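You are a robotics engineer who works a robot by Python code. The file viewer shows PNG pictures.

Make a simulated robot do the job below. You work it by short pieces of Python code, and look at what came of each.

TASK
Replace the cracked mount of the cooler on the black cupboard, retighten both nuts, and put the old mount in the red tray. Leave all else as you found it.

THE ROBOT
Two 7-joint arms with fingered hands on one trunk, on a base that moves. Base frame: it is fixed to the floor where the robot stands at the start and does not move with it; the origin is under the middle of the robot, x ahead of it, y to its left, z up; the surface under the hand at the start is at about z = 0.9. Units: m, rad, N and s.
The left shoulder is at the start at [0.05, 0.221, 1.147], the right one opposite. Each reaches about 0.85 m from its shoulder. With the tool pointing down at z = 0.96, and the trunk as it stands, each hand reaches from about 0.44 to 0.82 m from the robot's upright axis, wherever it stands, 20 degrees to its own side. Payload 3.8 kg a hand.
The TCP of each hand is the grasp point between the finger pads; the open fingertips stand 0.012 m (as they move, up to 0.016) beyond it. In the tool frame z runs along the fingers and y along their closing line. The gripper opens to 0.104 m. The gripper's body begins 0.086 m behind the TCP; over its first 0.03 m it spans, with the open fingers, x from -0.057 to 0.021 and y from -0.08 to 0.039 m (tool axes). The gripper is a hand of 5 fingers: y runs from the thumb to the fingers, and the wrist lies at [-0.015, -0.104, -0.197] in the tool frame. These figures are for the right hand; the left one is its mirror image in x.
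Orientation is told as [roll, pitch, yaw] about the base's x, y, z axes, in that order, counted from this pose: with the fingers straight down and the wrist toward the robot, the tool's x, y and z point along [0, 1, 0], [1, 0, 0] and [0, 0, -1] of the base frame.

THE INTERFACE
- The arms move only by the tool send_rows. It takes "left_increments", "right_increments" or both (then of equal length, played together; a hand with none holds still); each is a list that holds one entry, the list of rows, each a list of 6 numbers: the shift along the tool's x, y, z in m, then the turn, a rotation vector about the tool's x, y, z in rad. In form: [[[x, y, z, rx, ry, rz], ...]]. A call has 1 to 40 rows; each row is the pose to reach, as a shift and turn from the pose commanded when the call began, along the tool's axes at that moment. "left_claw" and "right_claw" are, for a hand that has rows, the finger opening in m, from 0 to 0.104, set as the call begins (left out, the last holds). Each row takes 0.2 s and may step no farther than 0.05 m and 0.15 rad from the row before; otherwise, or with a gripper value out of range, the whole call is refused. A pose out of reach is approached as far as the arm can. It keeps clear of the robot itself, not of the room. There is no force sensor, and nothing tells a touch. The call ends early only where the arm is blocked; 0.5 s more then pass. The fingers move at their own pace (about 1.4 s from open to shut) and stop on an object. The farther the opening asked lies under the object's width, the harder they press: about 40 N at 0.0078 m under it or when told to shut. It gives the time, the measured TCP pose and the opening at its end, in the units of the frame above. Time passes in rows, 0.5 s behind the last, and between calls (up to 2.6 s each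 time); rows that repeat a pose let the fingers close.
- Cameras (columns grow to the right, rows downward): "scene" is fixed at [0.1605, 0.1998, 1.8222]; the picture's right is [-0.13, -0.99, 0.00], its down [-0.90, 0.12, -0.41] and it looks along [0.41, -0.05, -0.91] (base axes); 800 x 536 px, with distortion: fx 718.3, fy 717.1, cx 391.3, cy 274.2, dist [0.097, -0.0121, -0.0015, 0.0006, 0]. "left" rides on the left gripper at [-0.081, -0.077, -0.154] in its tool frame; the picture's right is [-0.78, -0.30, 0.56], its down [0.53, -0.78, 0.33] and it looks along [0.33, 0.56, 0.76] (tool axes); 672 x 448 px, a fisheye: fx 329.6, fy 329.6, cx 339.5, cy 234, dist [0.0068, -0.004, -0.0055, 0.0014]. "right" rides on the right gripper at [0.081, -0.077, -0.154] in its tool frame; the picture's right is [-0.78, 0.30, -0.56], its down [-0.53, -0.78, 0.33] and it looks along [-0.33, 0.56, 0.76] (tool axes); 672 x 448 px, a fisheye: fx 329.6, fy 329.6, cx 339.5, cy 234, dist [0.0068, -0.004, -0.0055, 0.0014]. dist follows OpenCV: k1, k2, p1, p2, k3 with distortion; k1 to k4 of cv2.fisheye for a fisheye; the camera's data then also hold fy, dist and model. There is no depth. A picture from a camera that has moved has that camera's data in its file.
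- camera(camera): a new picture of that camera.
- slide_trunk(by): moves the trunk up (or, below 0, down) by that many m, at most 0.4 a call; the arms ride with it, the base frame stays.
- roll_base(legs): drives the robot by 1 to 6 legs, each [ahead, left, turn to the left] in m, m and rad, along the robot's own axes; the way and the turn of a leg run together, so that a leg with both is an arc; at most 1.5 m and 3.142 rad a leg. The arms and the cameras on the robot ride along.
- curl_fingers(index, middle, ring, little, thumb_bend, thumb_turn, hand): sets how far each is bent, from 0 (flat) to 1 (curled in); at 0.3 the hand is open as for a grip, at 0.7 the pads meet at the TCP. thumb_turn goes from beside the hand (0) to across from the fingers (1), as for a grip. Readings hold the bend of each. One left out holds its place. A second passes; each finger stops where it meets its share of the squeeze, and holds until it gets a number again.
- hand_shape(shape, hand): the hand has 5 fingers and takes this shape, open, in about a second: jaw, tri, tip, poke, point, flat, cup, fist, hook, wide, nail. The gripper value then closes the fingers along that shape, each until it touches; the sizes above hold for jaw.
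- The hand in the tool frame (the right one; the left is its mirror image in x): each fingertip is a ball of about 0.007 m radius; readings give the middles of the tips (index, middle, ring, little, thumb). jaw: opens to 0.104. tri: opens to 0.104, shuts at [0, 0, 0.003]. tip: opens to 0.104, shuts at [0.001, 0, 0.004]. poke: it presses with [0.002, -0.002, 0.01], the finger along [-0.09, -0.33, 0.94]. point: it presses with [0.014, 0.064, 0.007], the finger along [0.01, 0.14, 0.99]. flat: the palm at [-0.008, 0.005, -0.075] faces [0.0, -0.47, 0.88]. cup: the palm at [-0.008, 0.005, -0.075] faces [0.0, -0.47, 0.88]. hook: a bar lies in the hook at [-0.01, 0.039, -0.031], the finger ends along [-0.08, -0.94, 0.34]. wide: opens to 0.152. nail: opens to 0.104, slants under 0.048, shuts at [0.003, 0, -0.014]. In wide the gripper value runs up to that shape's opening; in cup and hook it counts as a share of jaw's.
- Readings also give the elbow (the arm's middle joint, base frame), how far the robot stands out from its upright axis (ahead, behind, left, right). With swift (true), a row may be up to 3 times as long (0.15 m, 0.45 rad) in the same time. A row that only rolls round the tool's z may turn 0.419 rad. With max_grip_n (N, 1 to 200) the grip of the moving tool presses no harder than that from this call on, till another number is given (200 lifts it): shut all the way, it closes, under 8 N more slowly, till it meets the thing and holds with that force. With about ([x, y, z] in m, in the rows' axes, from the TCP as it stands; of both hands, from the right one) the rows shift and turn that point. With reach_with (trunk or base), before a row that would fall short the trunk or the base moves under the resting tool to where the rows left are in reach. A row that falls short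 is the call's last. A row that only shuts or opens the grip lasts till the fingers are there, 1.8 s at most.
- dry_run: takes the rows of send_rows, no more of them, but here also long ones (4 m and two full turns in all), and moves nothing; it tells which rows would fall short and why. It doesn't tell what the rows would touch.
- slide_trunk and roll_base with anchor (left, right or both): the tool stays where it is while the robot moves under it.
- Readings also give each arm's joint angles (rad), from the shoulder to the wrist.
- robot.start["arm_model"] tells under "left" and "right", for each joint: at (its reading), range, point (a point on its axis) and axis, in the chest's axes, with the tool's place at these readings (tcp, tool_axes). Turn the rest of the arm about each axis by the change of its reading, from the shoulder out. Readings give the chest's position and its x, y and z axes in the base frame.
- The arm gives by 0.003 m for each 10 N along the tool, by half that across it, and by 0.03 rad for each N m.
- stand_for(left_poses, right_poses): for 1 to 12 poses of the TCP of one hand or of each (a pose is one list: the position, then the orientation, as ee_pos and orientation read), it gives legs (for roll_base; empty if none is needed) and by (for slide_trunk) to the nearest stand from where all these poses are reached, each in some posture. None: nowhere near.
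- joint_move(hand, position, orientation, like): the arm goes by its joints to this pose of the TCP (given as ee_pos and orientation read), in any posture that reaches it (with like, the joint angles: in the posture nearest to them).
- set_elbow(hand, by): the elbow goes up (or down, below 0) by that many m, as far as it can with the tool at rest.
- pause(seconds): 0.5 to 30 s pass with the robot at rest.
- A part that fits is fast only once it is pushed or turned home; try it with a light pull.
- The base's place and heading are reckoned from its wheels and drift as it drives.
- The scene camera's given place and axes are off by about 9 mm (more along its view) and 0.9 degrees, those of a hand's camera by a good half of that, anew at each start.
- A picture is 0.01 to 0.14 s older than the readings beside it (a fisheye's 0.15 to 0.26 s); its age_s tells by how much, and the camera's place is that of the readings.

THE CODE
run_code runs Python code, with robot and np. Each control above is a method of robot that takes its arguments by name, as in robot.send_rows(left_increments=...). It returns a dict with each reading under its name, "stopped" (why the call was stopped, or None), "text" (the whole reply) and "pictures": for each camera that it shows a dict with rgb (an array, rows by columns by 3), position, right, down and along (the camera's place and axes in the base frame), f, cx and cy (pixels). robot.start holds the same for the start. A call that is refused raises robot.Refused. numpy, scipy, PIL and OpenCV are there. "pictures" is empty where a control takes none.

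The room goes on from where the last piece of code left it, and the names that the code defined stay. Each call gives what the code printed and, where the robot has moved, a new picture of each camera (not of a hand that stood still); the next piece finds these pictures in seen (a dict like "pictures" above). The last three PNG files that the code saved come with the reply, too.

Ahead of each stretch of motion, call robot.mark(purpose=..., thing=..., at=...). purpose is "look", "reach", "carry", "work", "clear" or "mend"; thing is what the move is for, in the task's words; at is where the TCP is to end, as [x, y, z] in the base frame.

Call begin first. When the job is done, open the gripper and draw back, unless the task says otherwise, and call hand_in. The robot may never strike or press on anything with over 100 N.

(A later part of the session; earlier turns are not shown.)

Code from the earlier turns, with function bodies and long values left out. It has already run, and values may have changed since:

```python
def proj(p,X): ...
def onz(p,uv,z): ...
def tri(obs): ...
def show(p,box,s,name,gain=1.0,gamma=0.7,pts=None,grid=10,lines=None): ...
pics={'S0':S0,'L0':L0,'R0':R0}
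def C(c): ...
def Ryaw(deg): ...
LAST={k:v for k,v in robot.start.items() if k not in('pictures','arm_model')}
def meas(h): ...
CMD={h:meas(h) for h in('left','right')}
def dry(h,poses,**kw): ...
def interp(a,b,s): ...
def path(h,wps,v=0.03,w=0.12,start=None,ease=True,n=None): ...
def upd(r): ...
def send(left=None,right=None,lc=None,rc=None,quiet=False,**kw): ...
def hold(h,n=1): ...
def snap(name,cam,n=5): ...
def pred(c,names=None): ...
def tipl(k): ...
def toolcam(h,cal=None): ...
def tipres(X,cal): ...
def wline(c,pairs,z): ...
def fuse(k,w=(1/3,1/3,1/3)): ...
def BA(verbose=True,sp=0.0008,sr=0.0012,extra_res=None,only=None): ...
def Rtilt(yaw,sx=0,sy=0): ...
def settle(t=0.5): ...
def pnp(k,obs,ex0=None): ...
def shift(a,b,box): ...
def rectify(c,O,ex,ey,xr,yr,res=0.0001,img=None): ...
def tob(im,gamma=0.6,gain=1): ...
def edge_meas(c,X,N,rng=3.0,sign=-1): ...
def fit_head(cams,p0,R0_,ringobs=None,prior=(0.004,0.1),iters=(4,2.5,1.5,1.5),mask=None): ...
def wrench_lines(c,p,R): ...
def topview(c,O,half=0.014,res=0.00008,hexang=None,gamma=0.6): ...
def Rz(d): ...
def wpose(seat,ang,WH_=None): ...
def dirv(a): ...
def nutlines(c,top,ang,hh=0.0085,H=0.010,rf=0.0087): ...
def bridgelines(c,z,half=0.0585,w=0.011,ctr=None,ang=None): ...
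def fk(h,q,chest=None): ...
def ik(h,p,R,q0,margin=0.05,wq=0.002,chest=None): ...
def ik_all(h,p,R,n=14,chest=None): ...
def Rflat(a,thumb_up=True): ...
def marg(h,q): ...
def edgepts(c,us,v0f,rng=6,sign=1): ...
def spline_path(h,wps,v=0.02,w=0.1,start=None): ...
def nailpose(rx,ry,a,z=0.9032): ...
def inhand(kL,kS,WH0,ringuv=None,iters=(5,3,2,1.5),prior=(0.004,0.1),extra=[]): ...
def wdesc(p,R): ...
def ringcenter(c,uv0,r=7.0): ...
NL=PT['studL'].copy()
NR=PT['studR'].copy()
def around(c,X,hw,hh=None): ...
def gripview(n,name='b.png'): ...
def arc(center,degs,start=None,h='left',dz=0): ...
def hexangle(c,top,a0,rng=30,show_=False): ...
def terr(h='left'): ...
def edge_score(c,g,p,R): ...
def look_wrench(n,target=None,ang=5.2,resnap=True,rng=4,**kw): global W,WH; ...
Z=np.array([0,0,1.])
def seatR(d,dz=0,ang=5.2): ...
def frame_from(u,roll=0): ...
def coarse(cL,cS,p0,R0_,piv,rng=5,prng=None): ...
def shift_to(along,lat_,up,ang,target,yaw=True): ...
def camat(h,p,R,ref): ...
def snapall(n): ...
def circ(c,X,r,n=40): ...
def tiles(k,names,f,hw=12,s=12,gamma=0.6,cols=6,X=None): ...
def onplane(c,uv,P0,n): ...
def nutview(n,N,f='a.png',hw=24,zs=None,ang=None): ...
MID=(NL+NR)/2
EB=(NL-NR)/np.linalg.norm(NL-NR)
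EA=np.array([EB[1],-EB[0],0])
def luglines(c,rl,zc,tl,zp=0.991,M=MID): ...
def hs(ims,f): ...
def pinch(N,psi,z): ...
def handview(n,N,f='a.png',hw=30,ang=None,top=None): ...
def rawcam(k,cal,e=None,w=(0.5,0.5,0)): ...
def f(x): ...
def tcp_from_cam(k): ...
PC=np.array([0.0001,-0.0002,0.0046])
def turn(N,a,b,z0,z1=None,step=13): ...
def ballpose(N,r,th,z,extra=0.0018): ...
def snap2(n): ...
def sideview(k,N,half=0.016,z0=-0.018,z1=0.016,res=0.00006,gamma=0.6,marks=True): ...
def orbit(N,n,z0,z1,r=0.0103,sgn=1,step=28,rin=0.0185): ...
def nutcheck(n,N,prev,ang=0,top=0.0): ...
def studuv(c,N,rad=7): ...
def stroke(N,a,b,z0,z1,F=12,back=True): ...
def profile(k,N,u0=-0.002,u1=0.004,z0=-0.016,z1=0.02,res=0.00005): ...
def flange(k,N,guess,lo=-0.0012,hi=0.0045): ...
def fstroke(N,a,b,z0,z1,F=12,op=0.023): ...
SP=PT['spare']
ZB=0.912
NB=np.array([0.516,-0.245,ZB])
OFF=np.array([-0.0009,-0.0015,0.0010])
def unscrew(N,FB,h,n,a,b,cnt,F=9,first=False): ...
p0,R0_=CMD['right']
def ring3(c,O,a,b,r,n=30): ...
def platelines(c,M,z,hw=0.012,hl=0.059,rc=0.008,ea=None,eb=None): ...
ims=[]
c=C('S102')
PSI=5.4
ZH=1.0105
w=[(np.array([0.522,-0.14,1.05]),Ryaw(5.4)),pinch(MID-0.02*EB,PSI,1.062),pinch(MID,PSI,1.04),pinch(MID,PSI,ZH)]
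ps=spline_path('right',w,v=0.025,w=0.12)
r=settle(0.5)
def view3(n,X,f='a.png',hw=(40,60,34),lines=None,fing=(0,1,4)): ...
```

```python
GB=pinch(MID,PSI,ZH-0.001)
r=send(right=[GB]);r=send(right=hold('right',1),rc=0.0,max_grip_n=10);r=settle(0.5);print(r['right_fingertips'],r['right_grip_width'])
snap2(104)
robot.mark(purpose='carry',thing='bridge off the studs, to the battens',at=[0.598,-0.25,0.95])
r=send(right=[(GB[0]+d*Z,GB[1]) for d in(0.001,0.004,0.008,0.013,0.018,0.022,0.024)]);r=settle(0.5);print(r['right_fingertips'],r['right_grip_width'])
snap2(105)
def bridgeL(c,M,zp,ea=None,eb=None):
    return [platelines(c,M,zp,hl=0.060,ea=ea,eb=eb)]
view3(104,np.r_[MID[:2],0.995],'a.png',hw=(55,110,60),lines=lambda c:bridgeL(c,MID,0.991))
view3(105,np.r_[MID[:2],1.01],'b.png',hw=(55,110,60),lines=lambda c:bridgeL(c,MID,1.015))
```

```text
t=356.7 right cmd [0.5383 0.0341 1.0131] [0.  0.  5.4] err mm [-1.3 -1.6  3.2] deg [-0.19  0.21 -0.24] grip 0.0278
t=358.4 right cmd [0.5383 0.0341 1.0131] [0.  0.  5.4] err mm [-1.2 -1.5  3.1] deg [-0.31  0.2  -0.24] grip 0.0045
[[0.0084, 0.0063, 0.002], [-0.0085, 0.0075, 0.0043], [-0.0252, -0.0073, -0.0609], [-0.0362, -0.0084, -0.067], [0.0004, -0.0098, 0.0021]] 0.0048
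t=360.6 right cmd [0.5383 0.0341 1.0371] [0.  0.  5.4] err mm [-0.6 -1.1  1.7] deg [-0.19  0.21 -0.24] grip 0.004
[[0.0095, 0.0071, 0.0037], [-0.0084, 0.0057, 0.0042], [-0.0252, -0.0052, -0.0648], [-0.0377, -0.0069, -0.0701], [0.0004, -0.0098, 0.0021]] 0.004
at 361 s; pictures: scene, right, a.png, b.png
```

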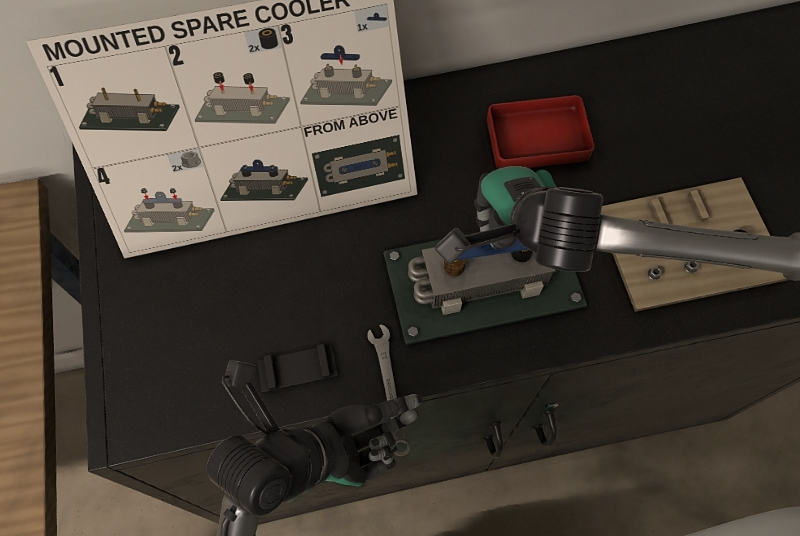

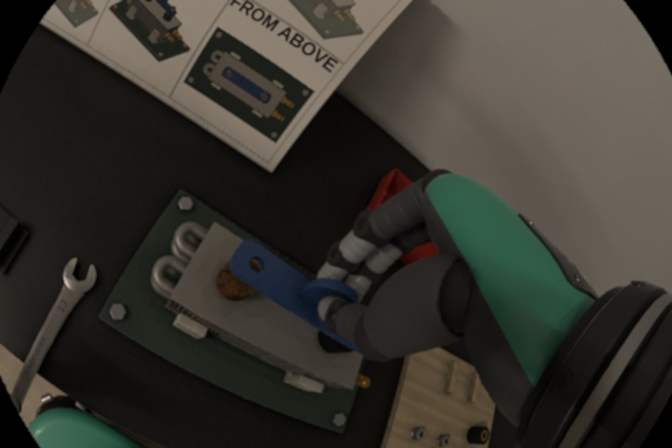

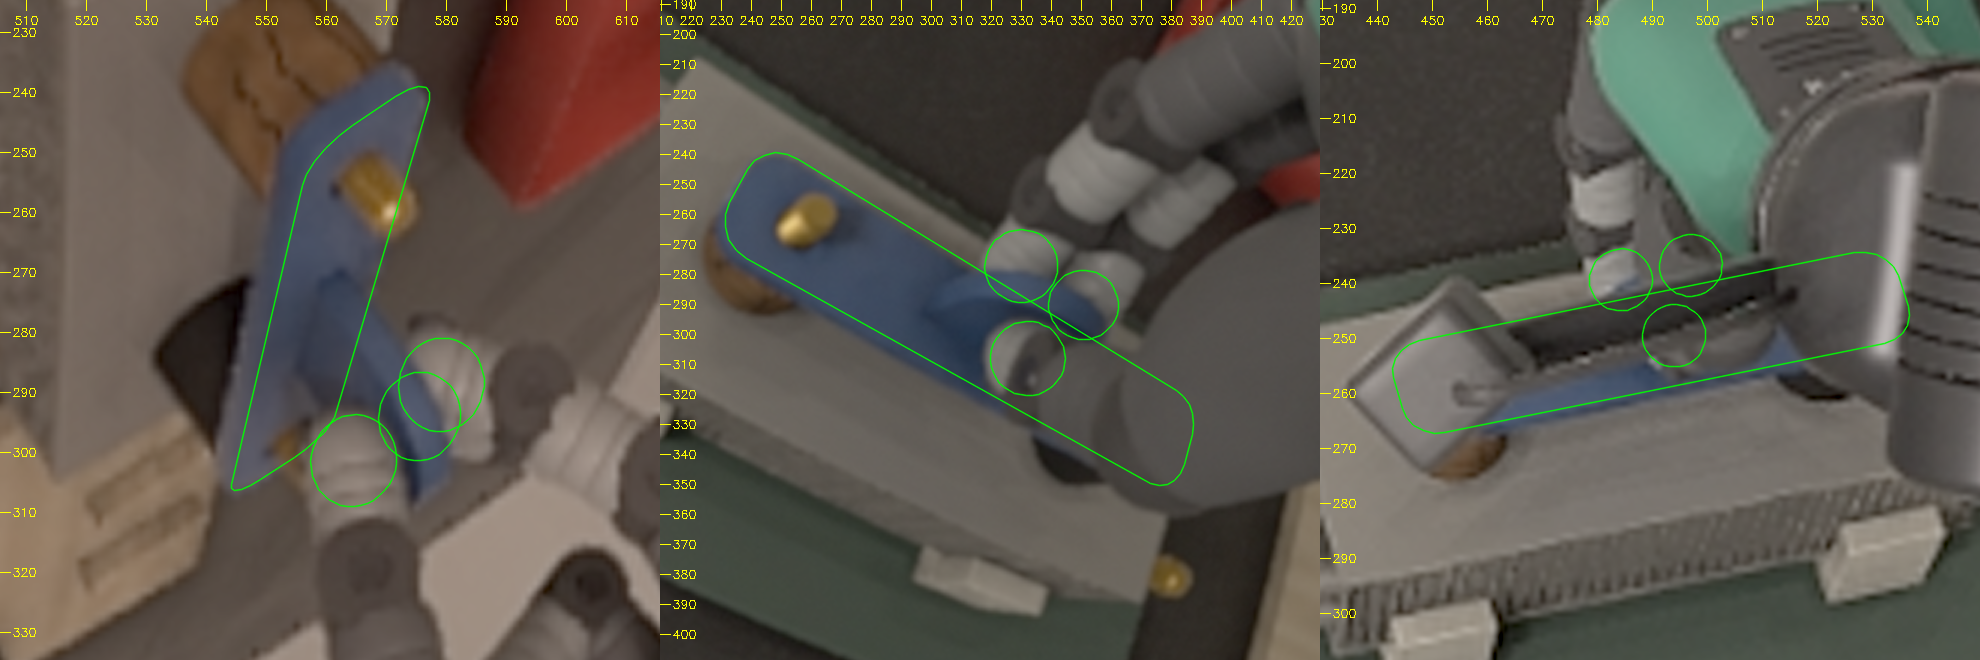

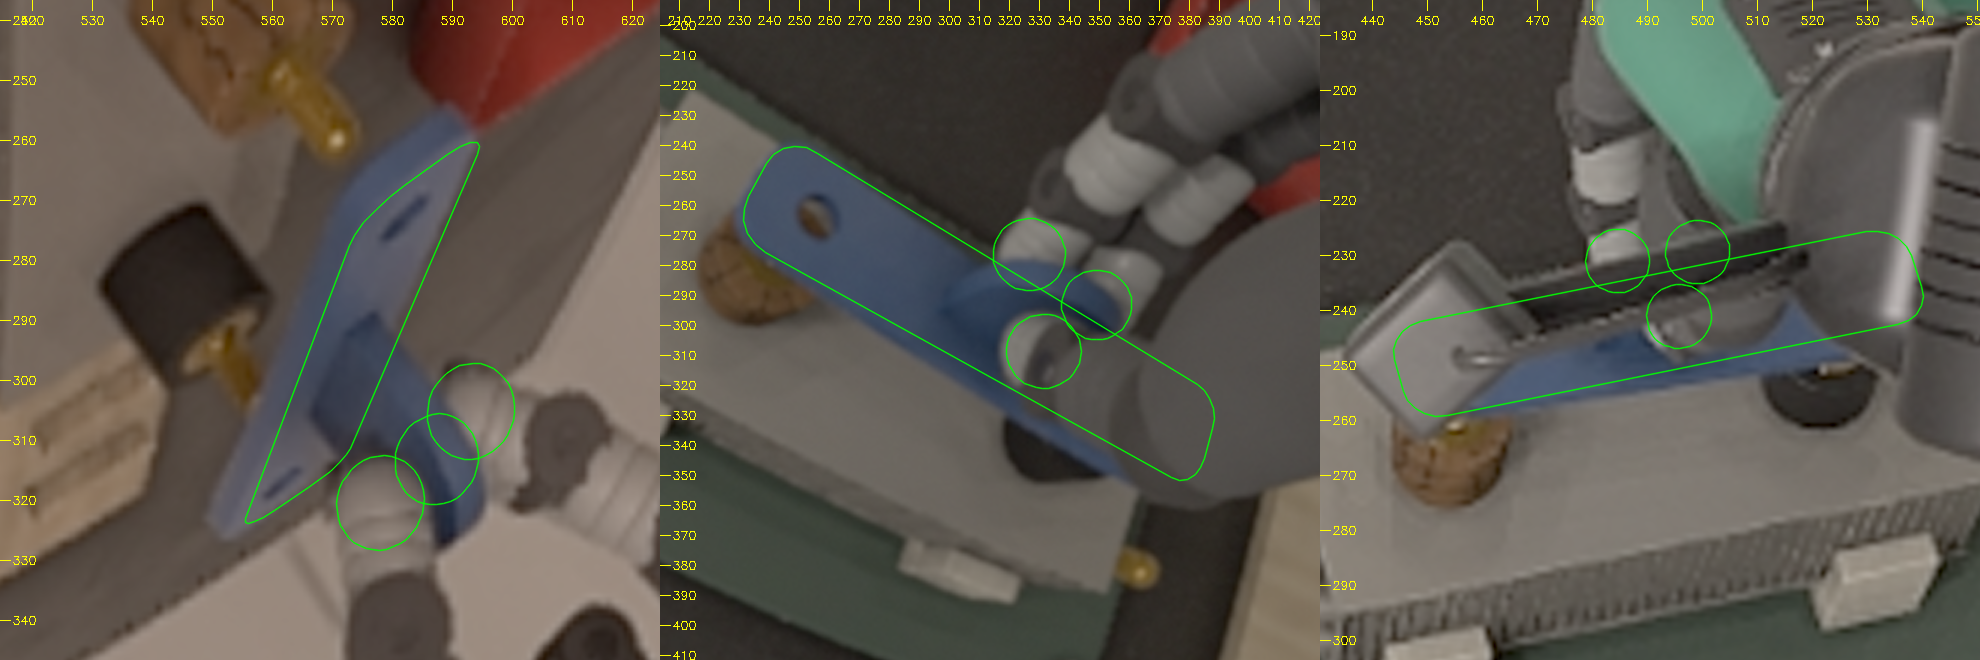

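```python
BT=np.array([0.6005,-0.2517,0.920]);PSB=7.5
p0,R0_=CMD['right']
w=[(p0+[0.004,-0.03,0.008],Ryaw(5.6)),(p0+[0.025,-0.13,0.005],Ryaw(6.5)),pinch(BT+[-0.006,0.025,0],PSB,0.99),pinch(BT,PSB,0.955)]
ps=spline_path('right',w,v=0.028,w=0.1);print(len(ps))
r=send(right=ps);r=settle(0.5);print(r['right_fingertips'],r['right_grip_width'])
snap2(106)
def battens(c,z=0.920):
    L=[]
    for s in(1,-1):
        O=np.r_[BT[:2],z]+s*0.0283*EB
        L.append(proj(c,np.array([O+a*0.022*EA+b*0.005*EB for a,b in((1,1),(1,-1),(-1,-1),(-1,1),(1,1))])))
    return L
view3(106,np.r_[BT[:2],0.93],'a.png',hw=(45,110,60),lines=lambda c:bridgeL(c,BT,0.9355)+battens(c))
hs([show(C(k),around(C(k),BT,hw),330/hw,None,gamma=0.6,lines=battens(C(k))) for k,hw in(('R102',55),('R101',60),('S65',40))],'b.png')
```

```text
14
t=364.3 right cmd [ 0.6016 -0.2503  0.9586] [0.  0.  7.5] err mm [-0.8 -3.6  1. ] deg [-0.03  0.23 -0.11] grip 0.004
[[0.0095, 0.0071, 0.0037], [-0.0084, 0.0057, 0.0042], [-0.0247, -0.0044, -0.0642], [-0.0377, -0.0069, -0.0701], [-0.0004, -0.0101, 0.0022]] 0.004
at 365 s; pictures: scene, right, a.png, b.png
```

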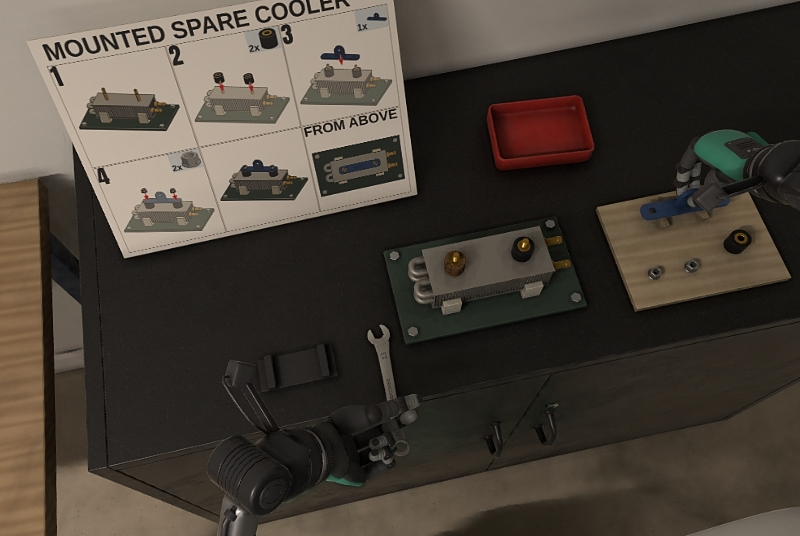

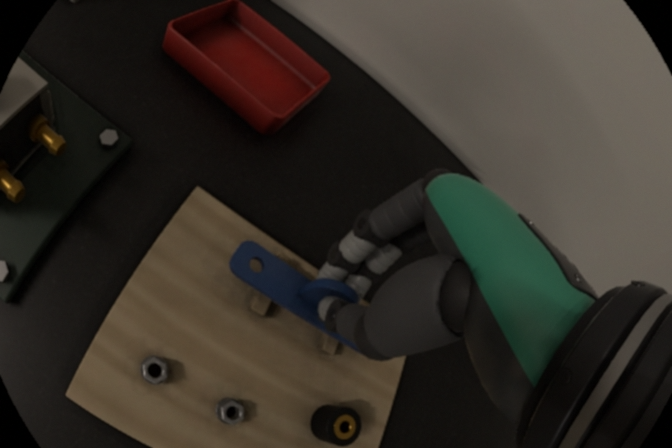

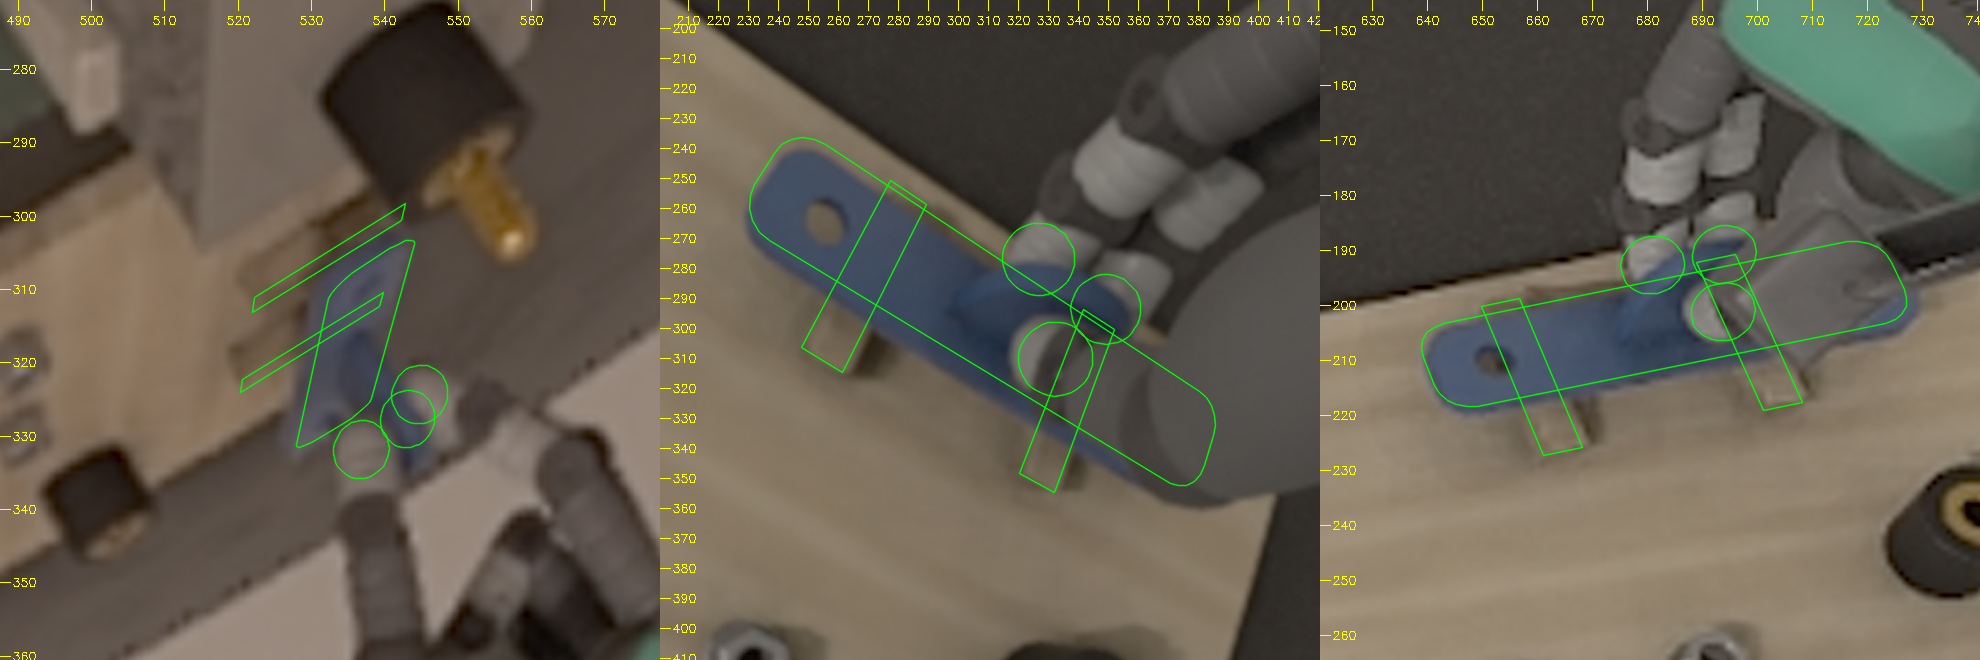

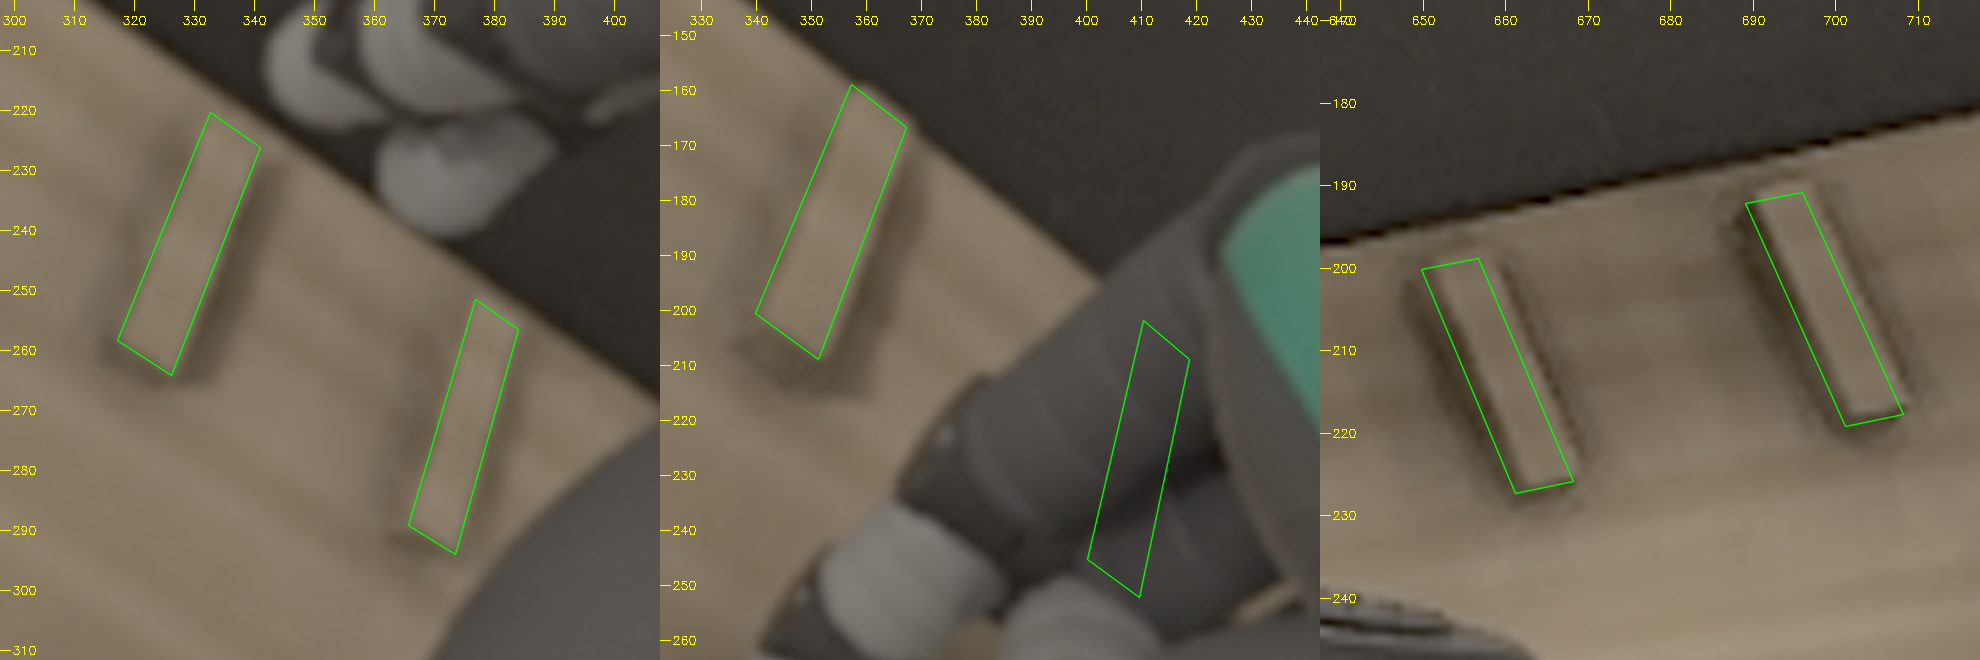

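```python
BT2=BT+0.0015*EB+0.001*EA
r=send(right=[pinch(BT2,PSB,z) for z in(0.9525,0.9495,0.9475,0.9465)])
snap2(107)
robot.mark(purpose='clear',thing='bridge',at=[float(x) for x in pinch(BT2,PSB,0.99)[0]])
r=send(right=hold('right',1)+[pinch(BT2,PSB,z) for z in(0.950,0.958)],rc=0.04)
snap2(108)
view3(107,np.r_[BT[:2],0.93],'a.png',hw=(45,110,60),lines=lambda c:bridgeL(c,BT2,0.927)+battens(c))
view3(108,np.r_[BT[:2],0.93],'b.png',hw=(45,110,60),lines=lambda c:bridgeL(c,BT2,0.927)+battens(c))
```

```text
t=365.9 right cmd [ 0.6025 -0.2487  0.9501] [0.  0.  7.5] err mm [-1.4 -1.6  1.6] deg [-0.03  0.23 -0.11] grip 0.004
t=368.1 right cmd [ 0.6025 -0.2487  0.9616] [0.  0.  7.5] err mm [-1.  -1.6  0.2] deg [-0.01  0.11 -0.11] grip 0.0402
at 368 s; pictures: scene, right, a.png, b.png
```

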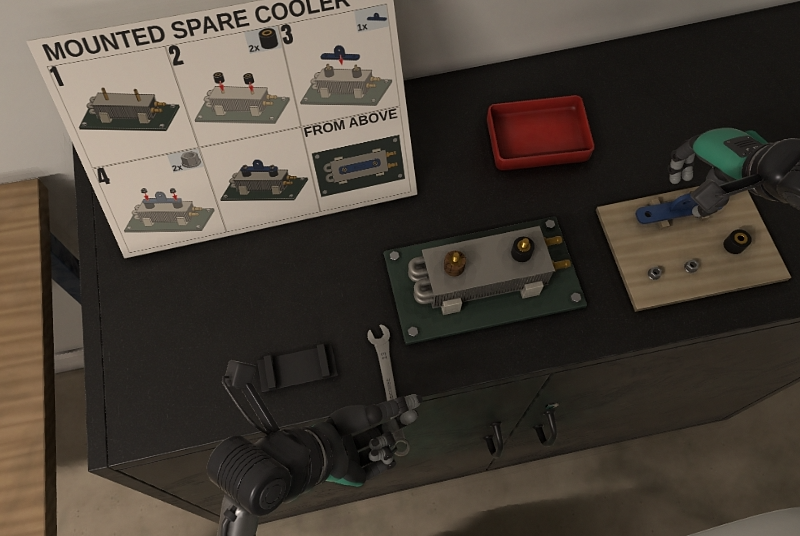

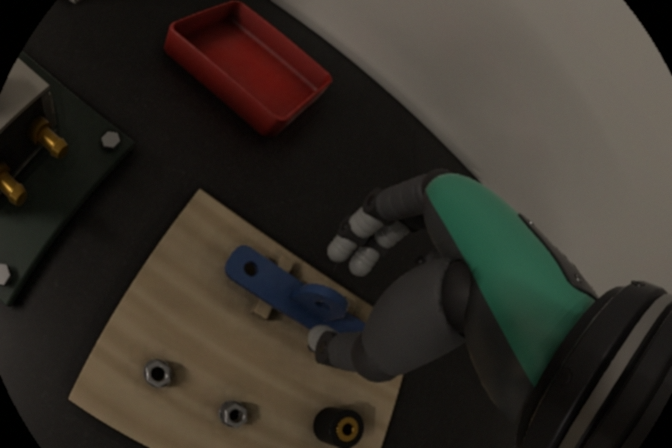

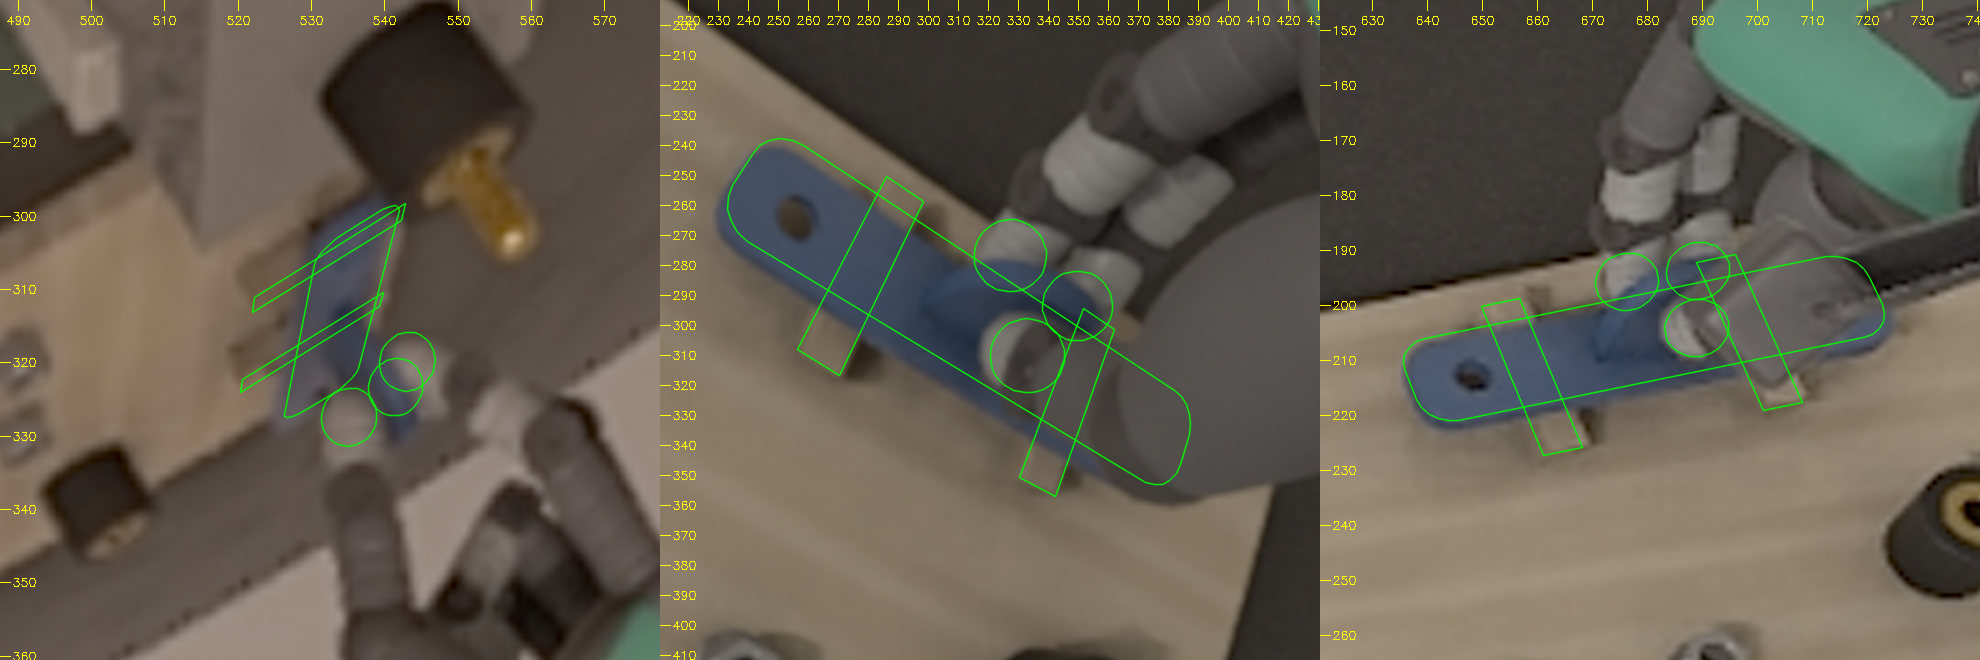

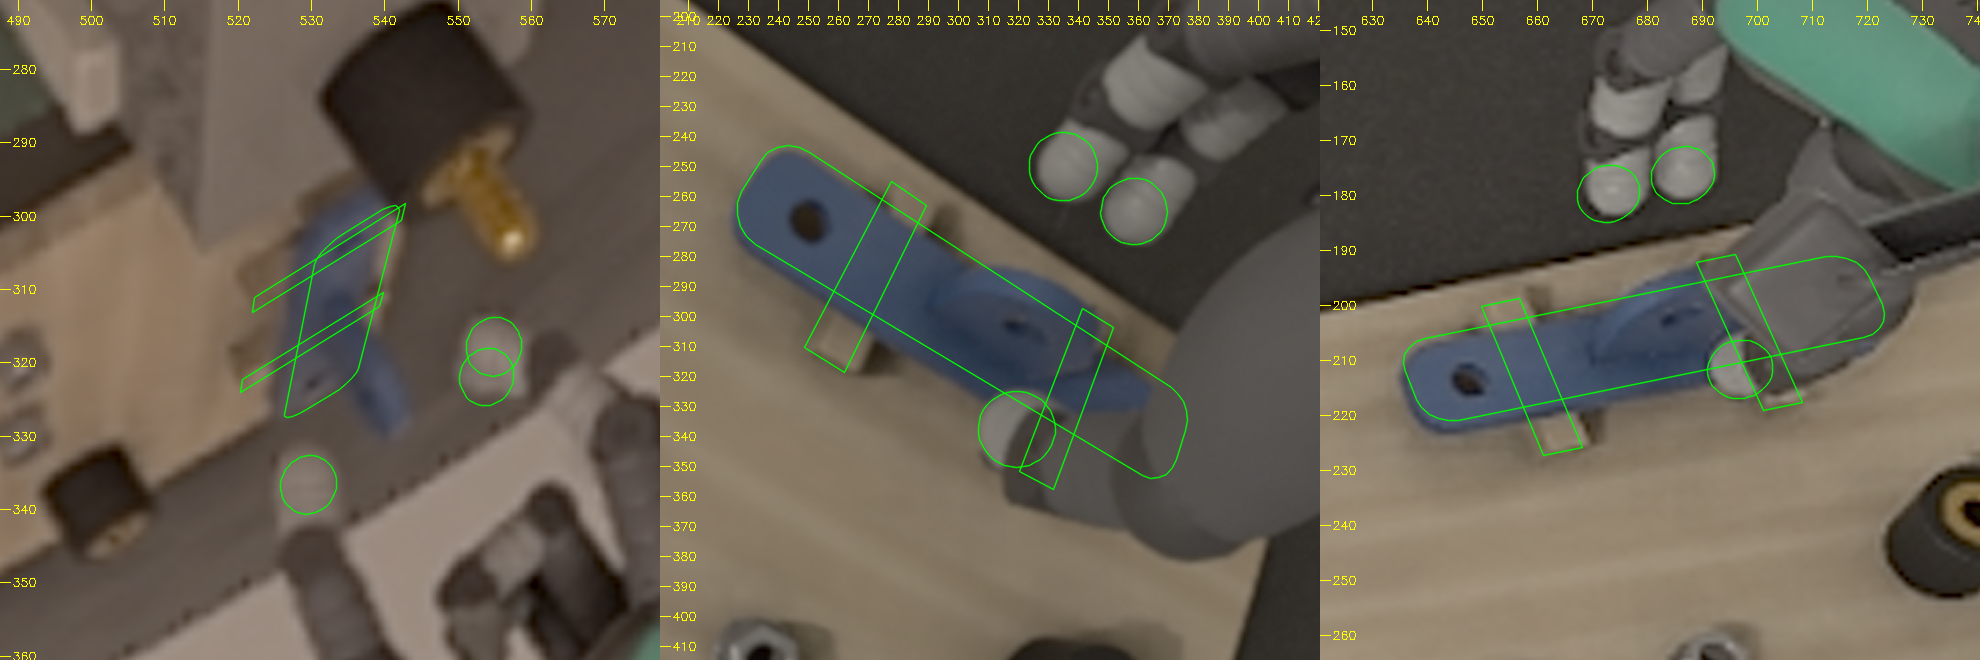

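```python
hs([show(C('S108'),(480,85,605,178),6,None,gamma=0.6),show(C('R102'),(215,15,365,140),4.5,None,gamma=0.6),show(C('L108'),(575,160,665,270),5.1,None,gamma=0.6)],'a.png')
hs([show(C('S108'),(435,225,545,290),10,None,gamma=0.5),show(C('L108'),(520,205,590,315),6,None,gamma=0.5),show(C('R102'),(75,45,135,120),7,None,gamma=0.45)],'b.png')
```

```text
at 368 s; pictures: a.png, b.png
```

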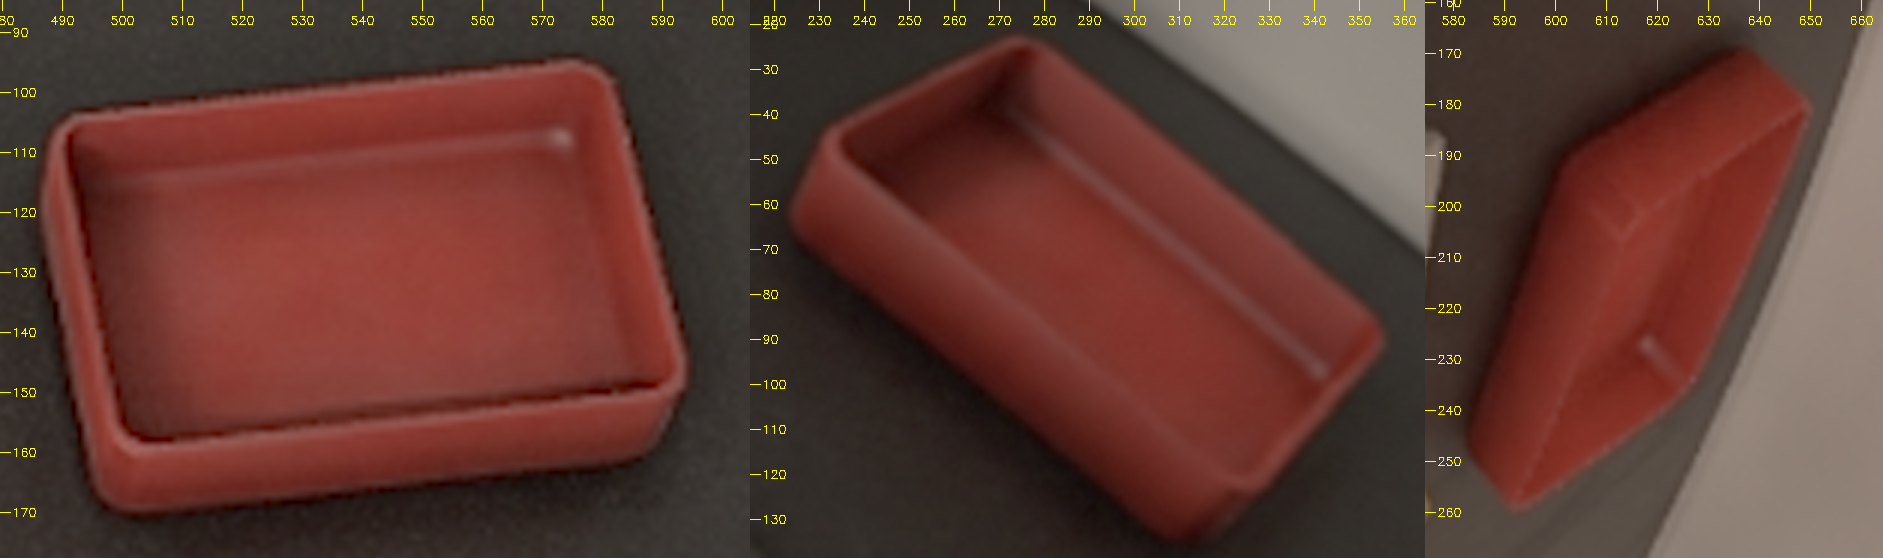

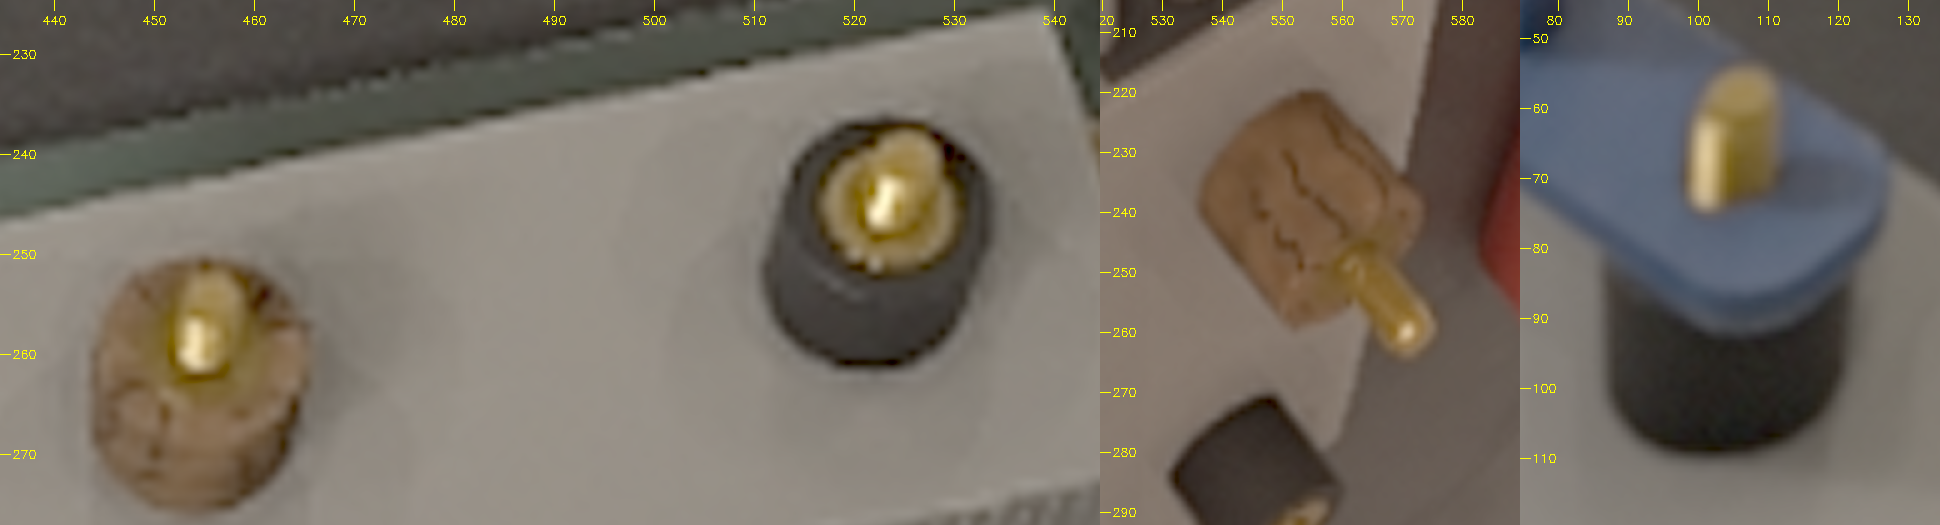

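```python
S_=[(490,105),(579,95),(593,149),(501,160)];R_=[(275,23),(355,89),(325,124),(232,46)];L_=[(650,180),(627,236),(592,259),(613,205)]
for a,b,c in zip(S_,R_,L_):
    X,e=tri([(C('S108'),a),(C('R102'),b),(C('L108'),c)]);print(np.round(X,4),e, np.round(onz(C('S108'),a,0.93),3))
show(C('S108'),(250,40,700,400),2.4,'a.png',grid=50)
show(C('L108'),(0,0,672,448),1.8,'b.png',grid=50)
show(C('R108'),(0,0,672,448),1.8,'c.png',grid=50)
print(PC,OFF,LAST['right_joints'] if 'right_joints' in LAST else LAST.keys())
```

```text
[ 0.8009 -0.0197  0.9308] [array([-1.1,  1.1]), array([1.2, 0.4]), array([0.4, 0.4])] [ 0.803 -0.022  0.93 ]
[ 0.8025 -0.1548  0.9301] [array([-0.3,  0.1]), array([ 0.7, -0.5]), array([-0.5, -0.1])] [ 0.803 -0.155  0.93 ]
[ 0.7085 -0.1545  0.9283] [array([-0.5, -0.2]), array([0.3, 0.1]), array([-0.2,  0.2])] [ 0.707 -0.154  0.93 ]
[ 0.7058 -0.0204  0.9305] [array([-0.2,  0.2]), array([-0.7,  1.6]), array([1.3, 0.4])] [ 0.706 -0.021  0.93 ]
[ 0.0001 -0.0002  0.0046] [-0.0009 -0.0015  0.001 ] dict_keys(['stopped', 'text', 't', 'left_ee_pos', 'left_orientation', 'left_grip_width', 'left_shape', 'left_bend', 'left_fingertips', 'left_joint angles', 'left_elbow', 'right_ee_pos', 'right_orientation', 'right_grip_width', 'right_shape', 'right_bend', 'right_fingertips', 'right_joint angles', 'right_elbow', 'trunk travel left (down, up)', 'robot x, y, heading', 'stands out', 'chest position', 'chest axes', "left joints allow a turn about the tool's z of", "right joints allow a turn about the tool's z of"])
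at 368 s; pictures: a.png, b.png, c.png
```

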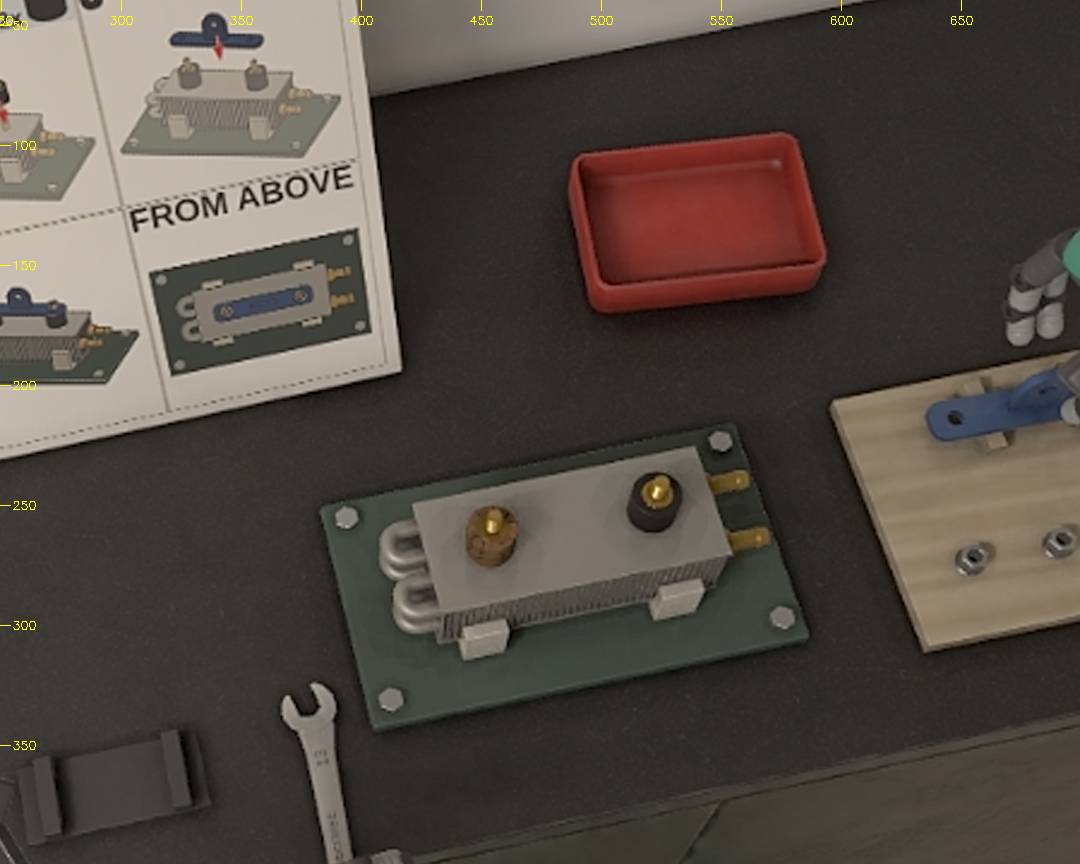

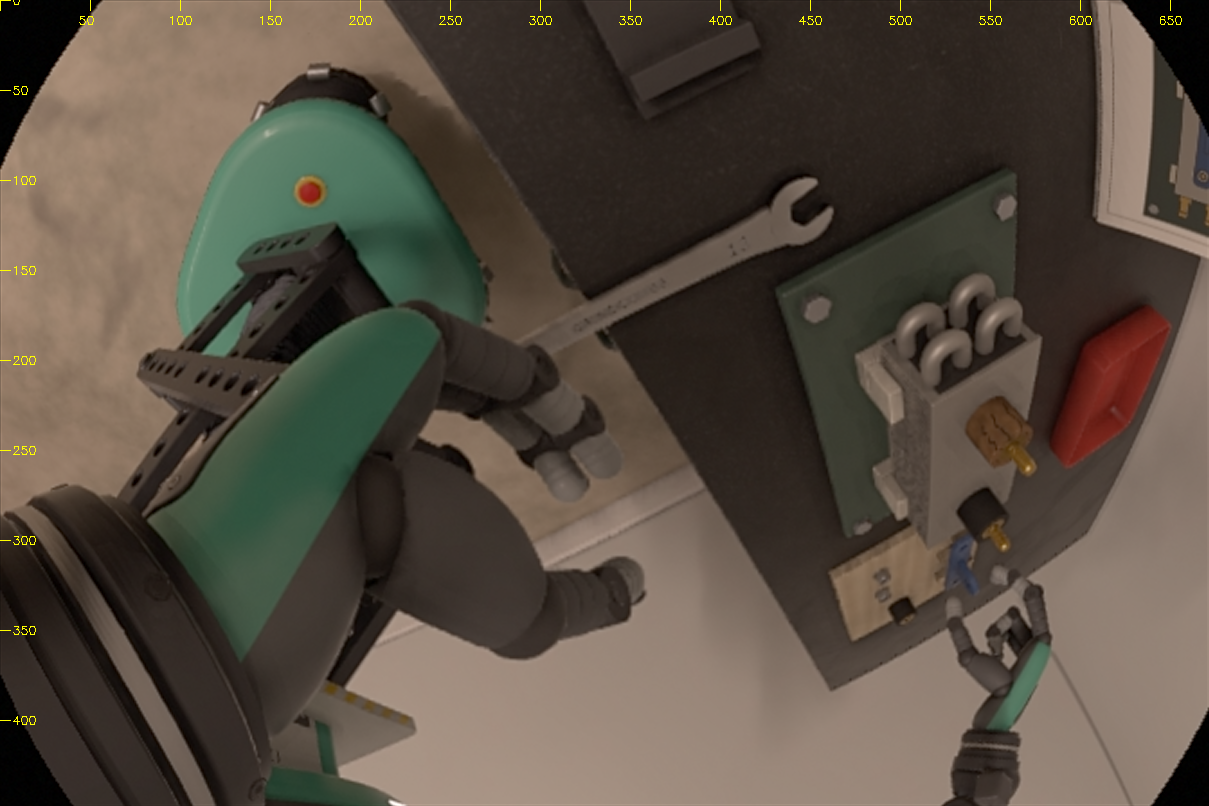

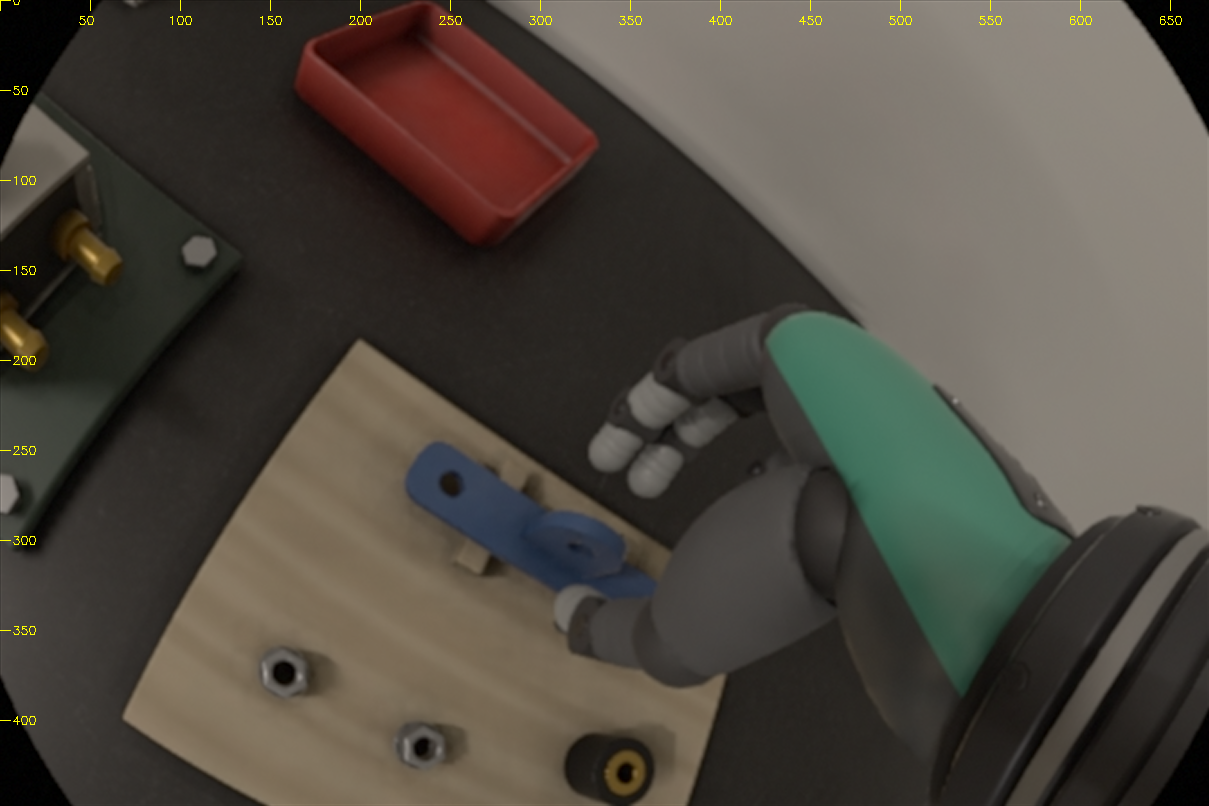

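```python
show(C('S108'),(40,0,420,260),3.2,'a.png',grid=50,gamma=0.9)
def cyl(c,P,r,z0,z1):
    t=np.linspace(0,2*np.pi,40)
    return [proj(c,np.c_[P[0]+r*np.cos(t),P[1]+r*np.sin(t),np.full(40,z)]) for z in(z0,z1)]
ims=[]
for k,P,hw in(('L108',NL,30),('S108',NL,25),('L108',NR,25),('S108',NR,25)):
    c=C(k);ims.append(show(c,around(c,np.r_[P[:2],0.98],hw),200/hw,None,gamma=0.55,lines=cyl(c,P,0.013,0.9632,0.985)))
hs(ims,'b.png')
ims=[]
for k,hw in(('R108',40),('R102',40),('S108',25),('L108',20)):
    c=C(k);ims.append(show(c,around(c,SP-0.01*Z,hw),200/hw,None,gamma=0.55,lines=cyl(c,SP,0.013,0.912,0.932)))
hs(ims,'c.png');print(SP)
```

```text
[ 0.54016774 -0.31293818  0.93185226]
at 368 s; pictures: a.png, b.png, c.png
```

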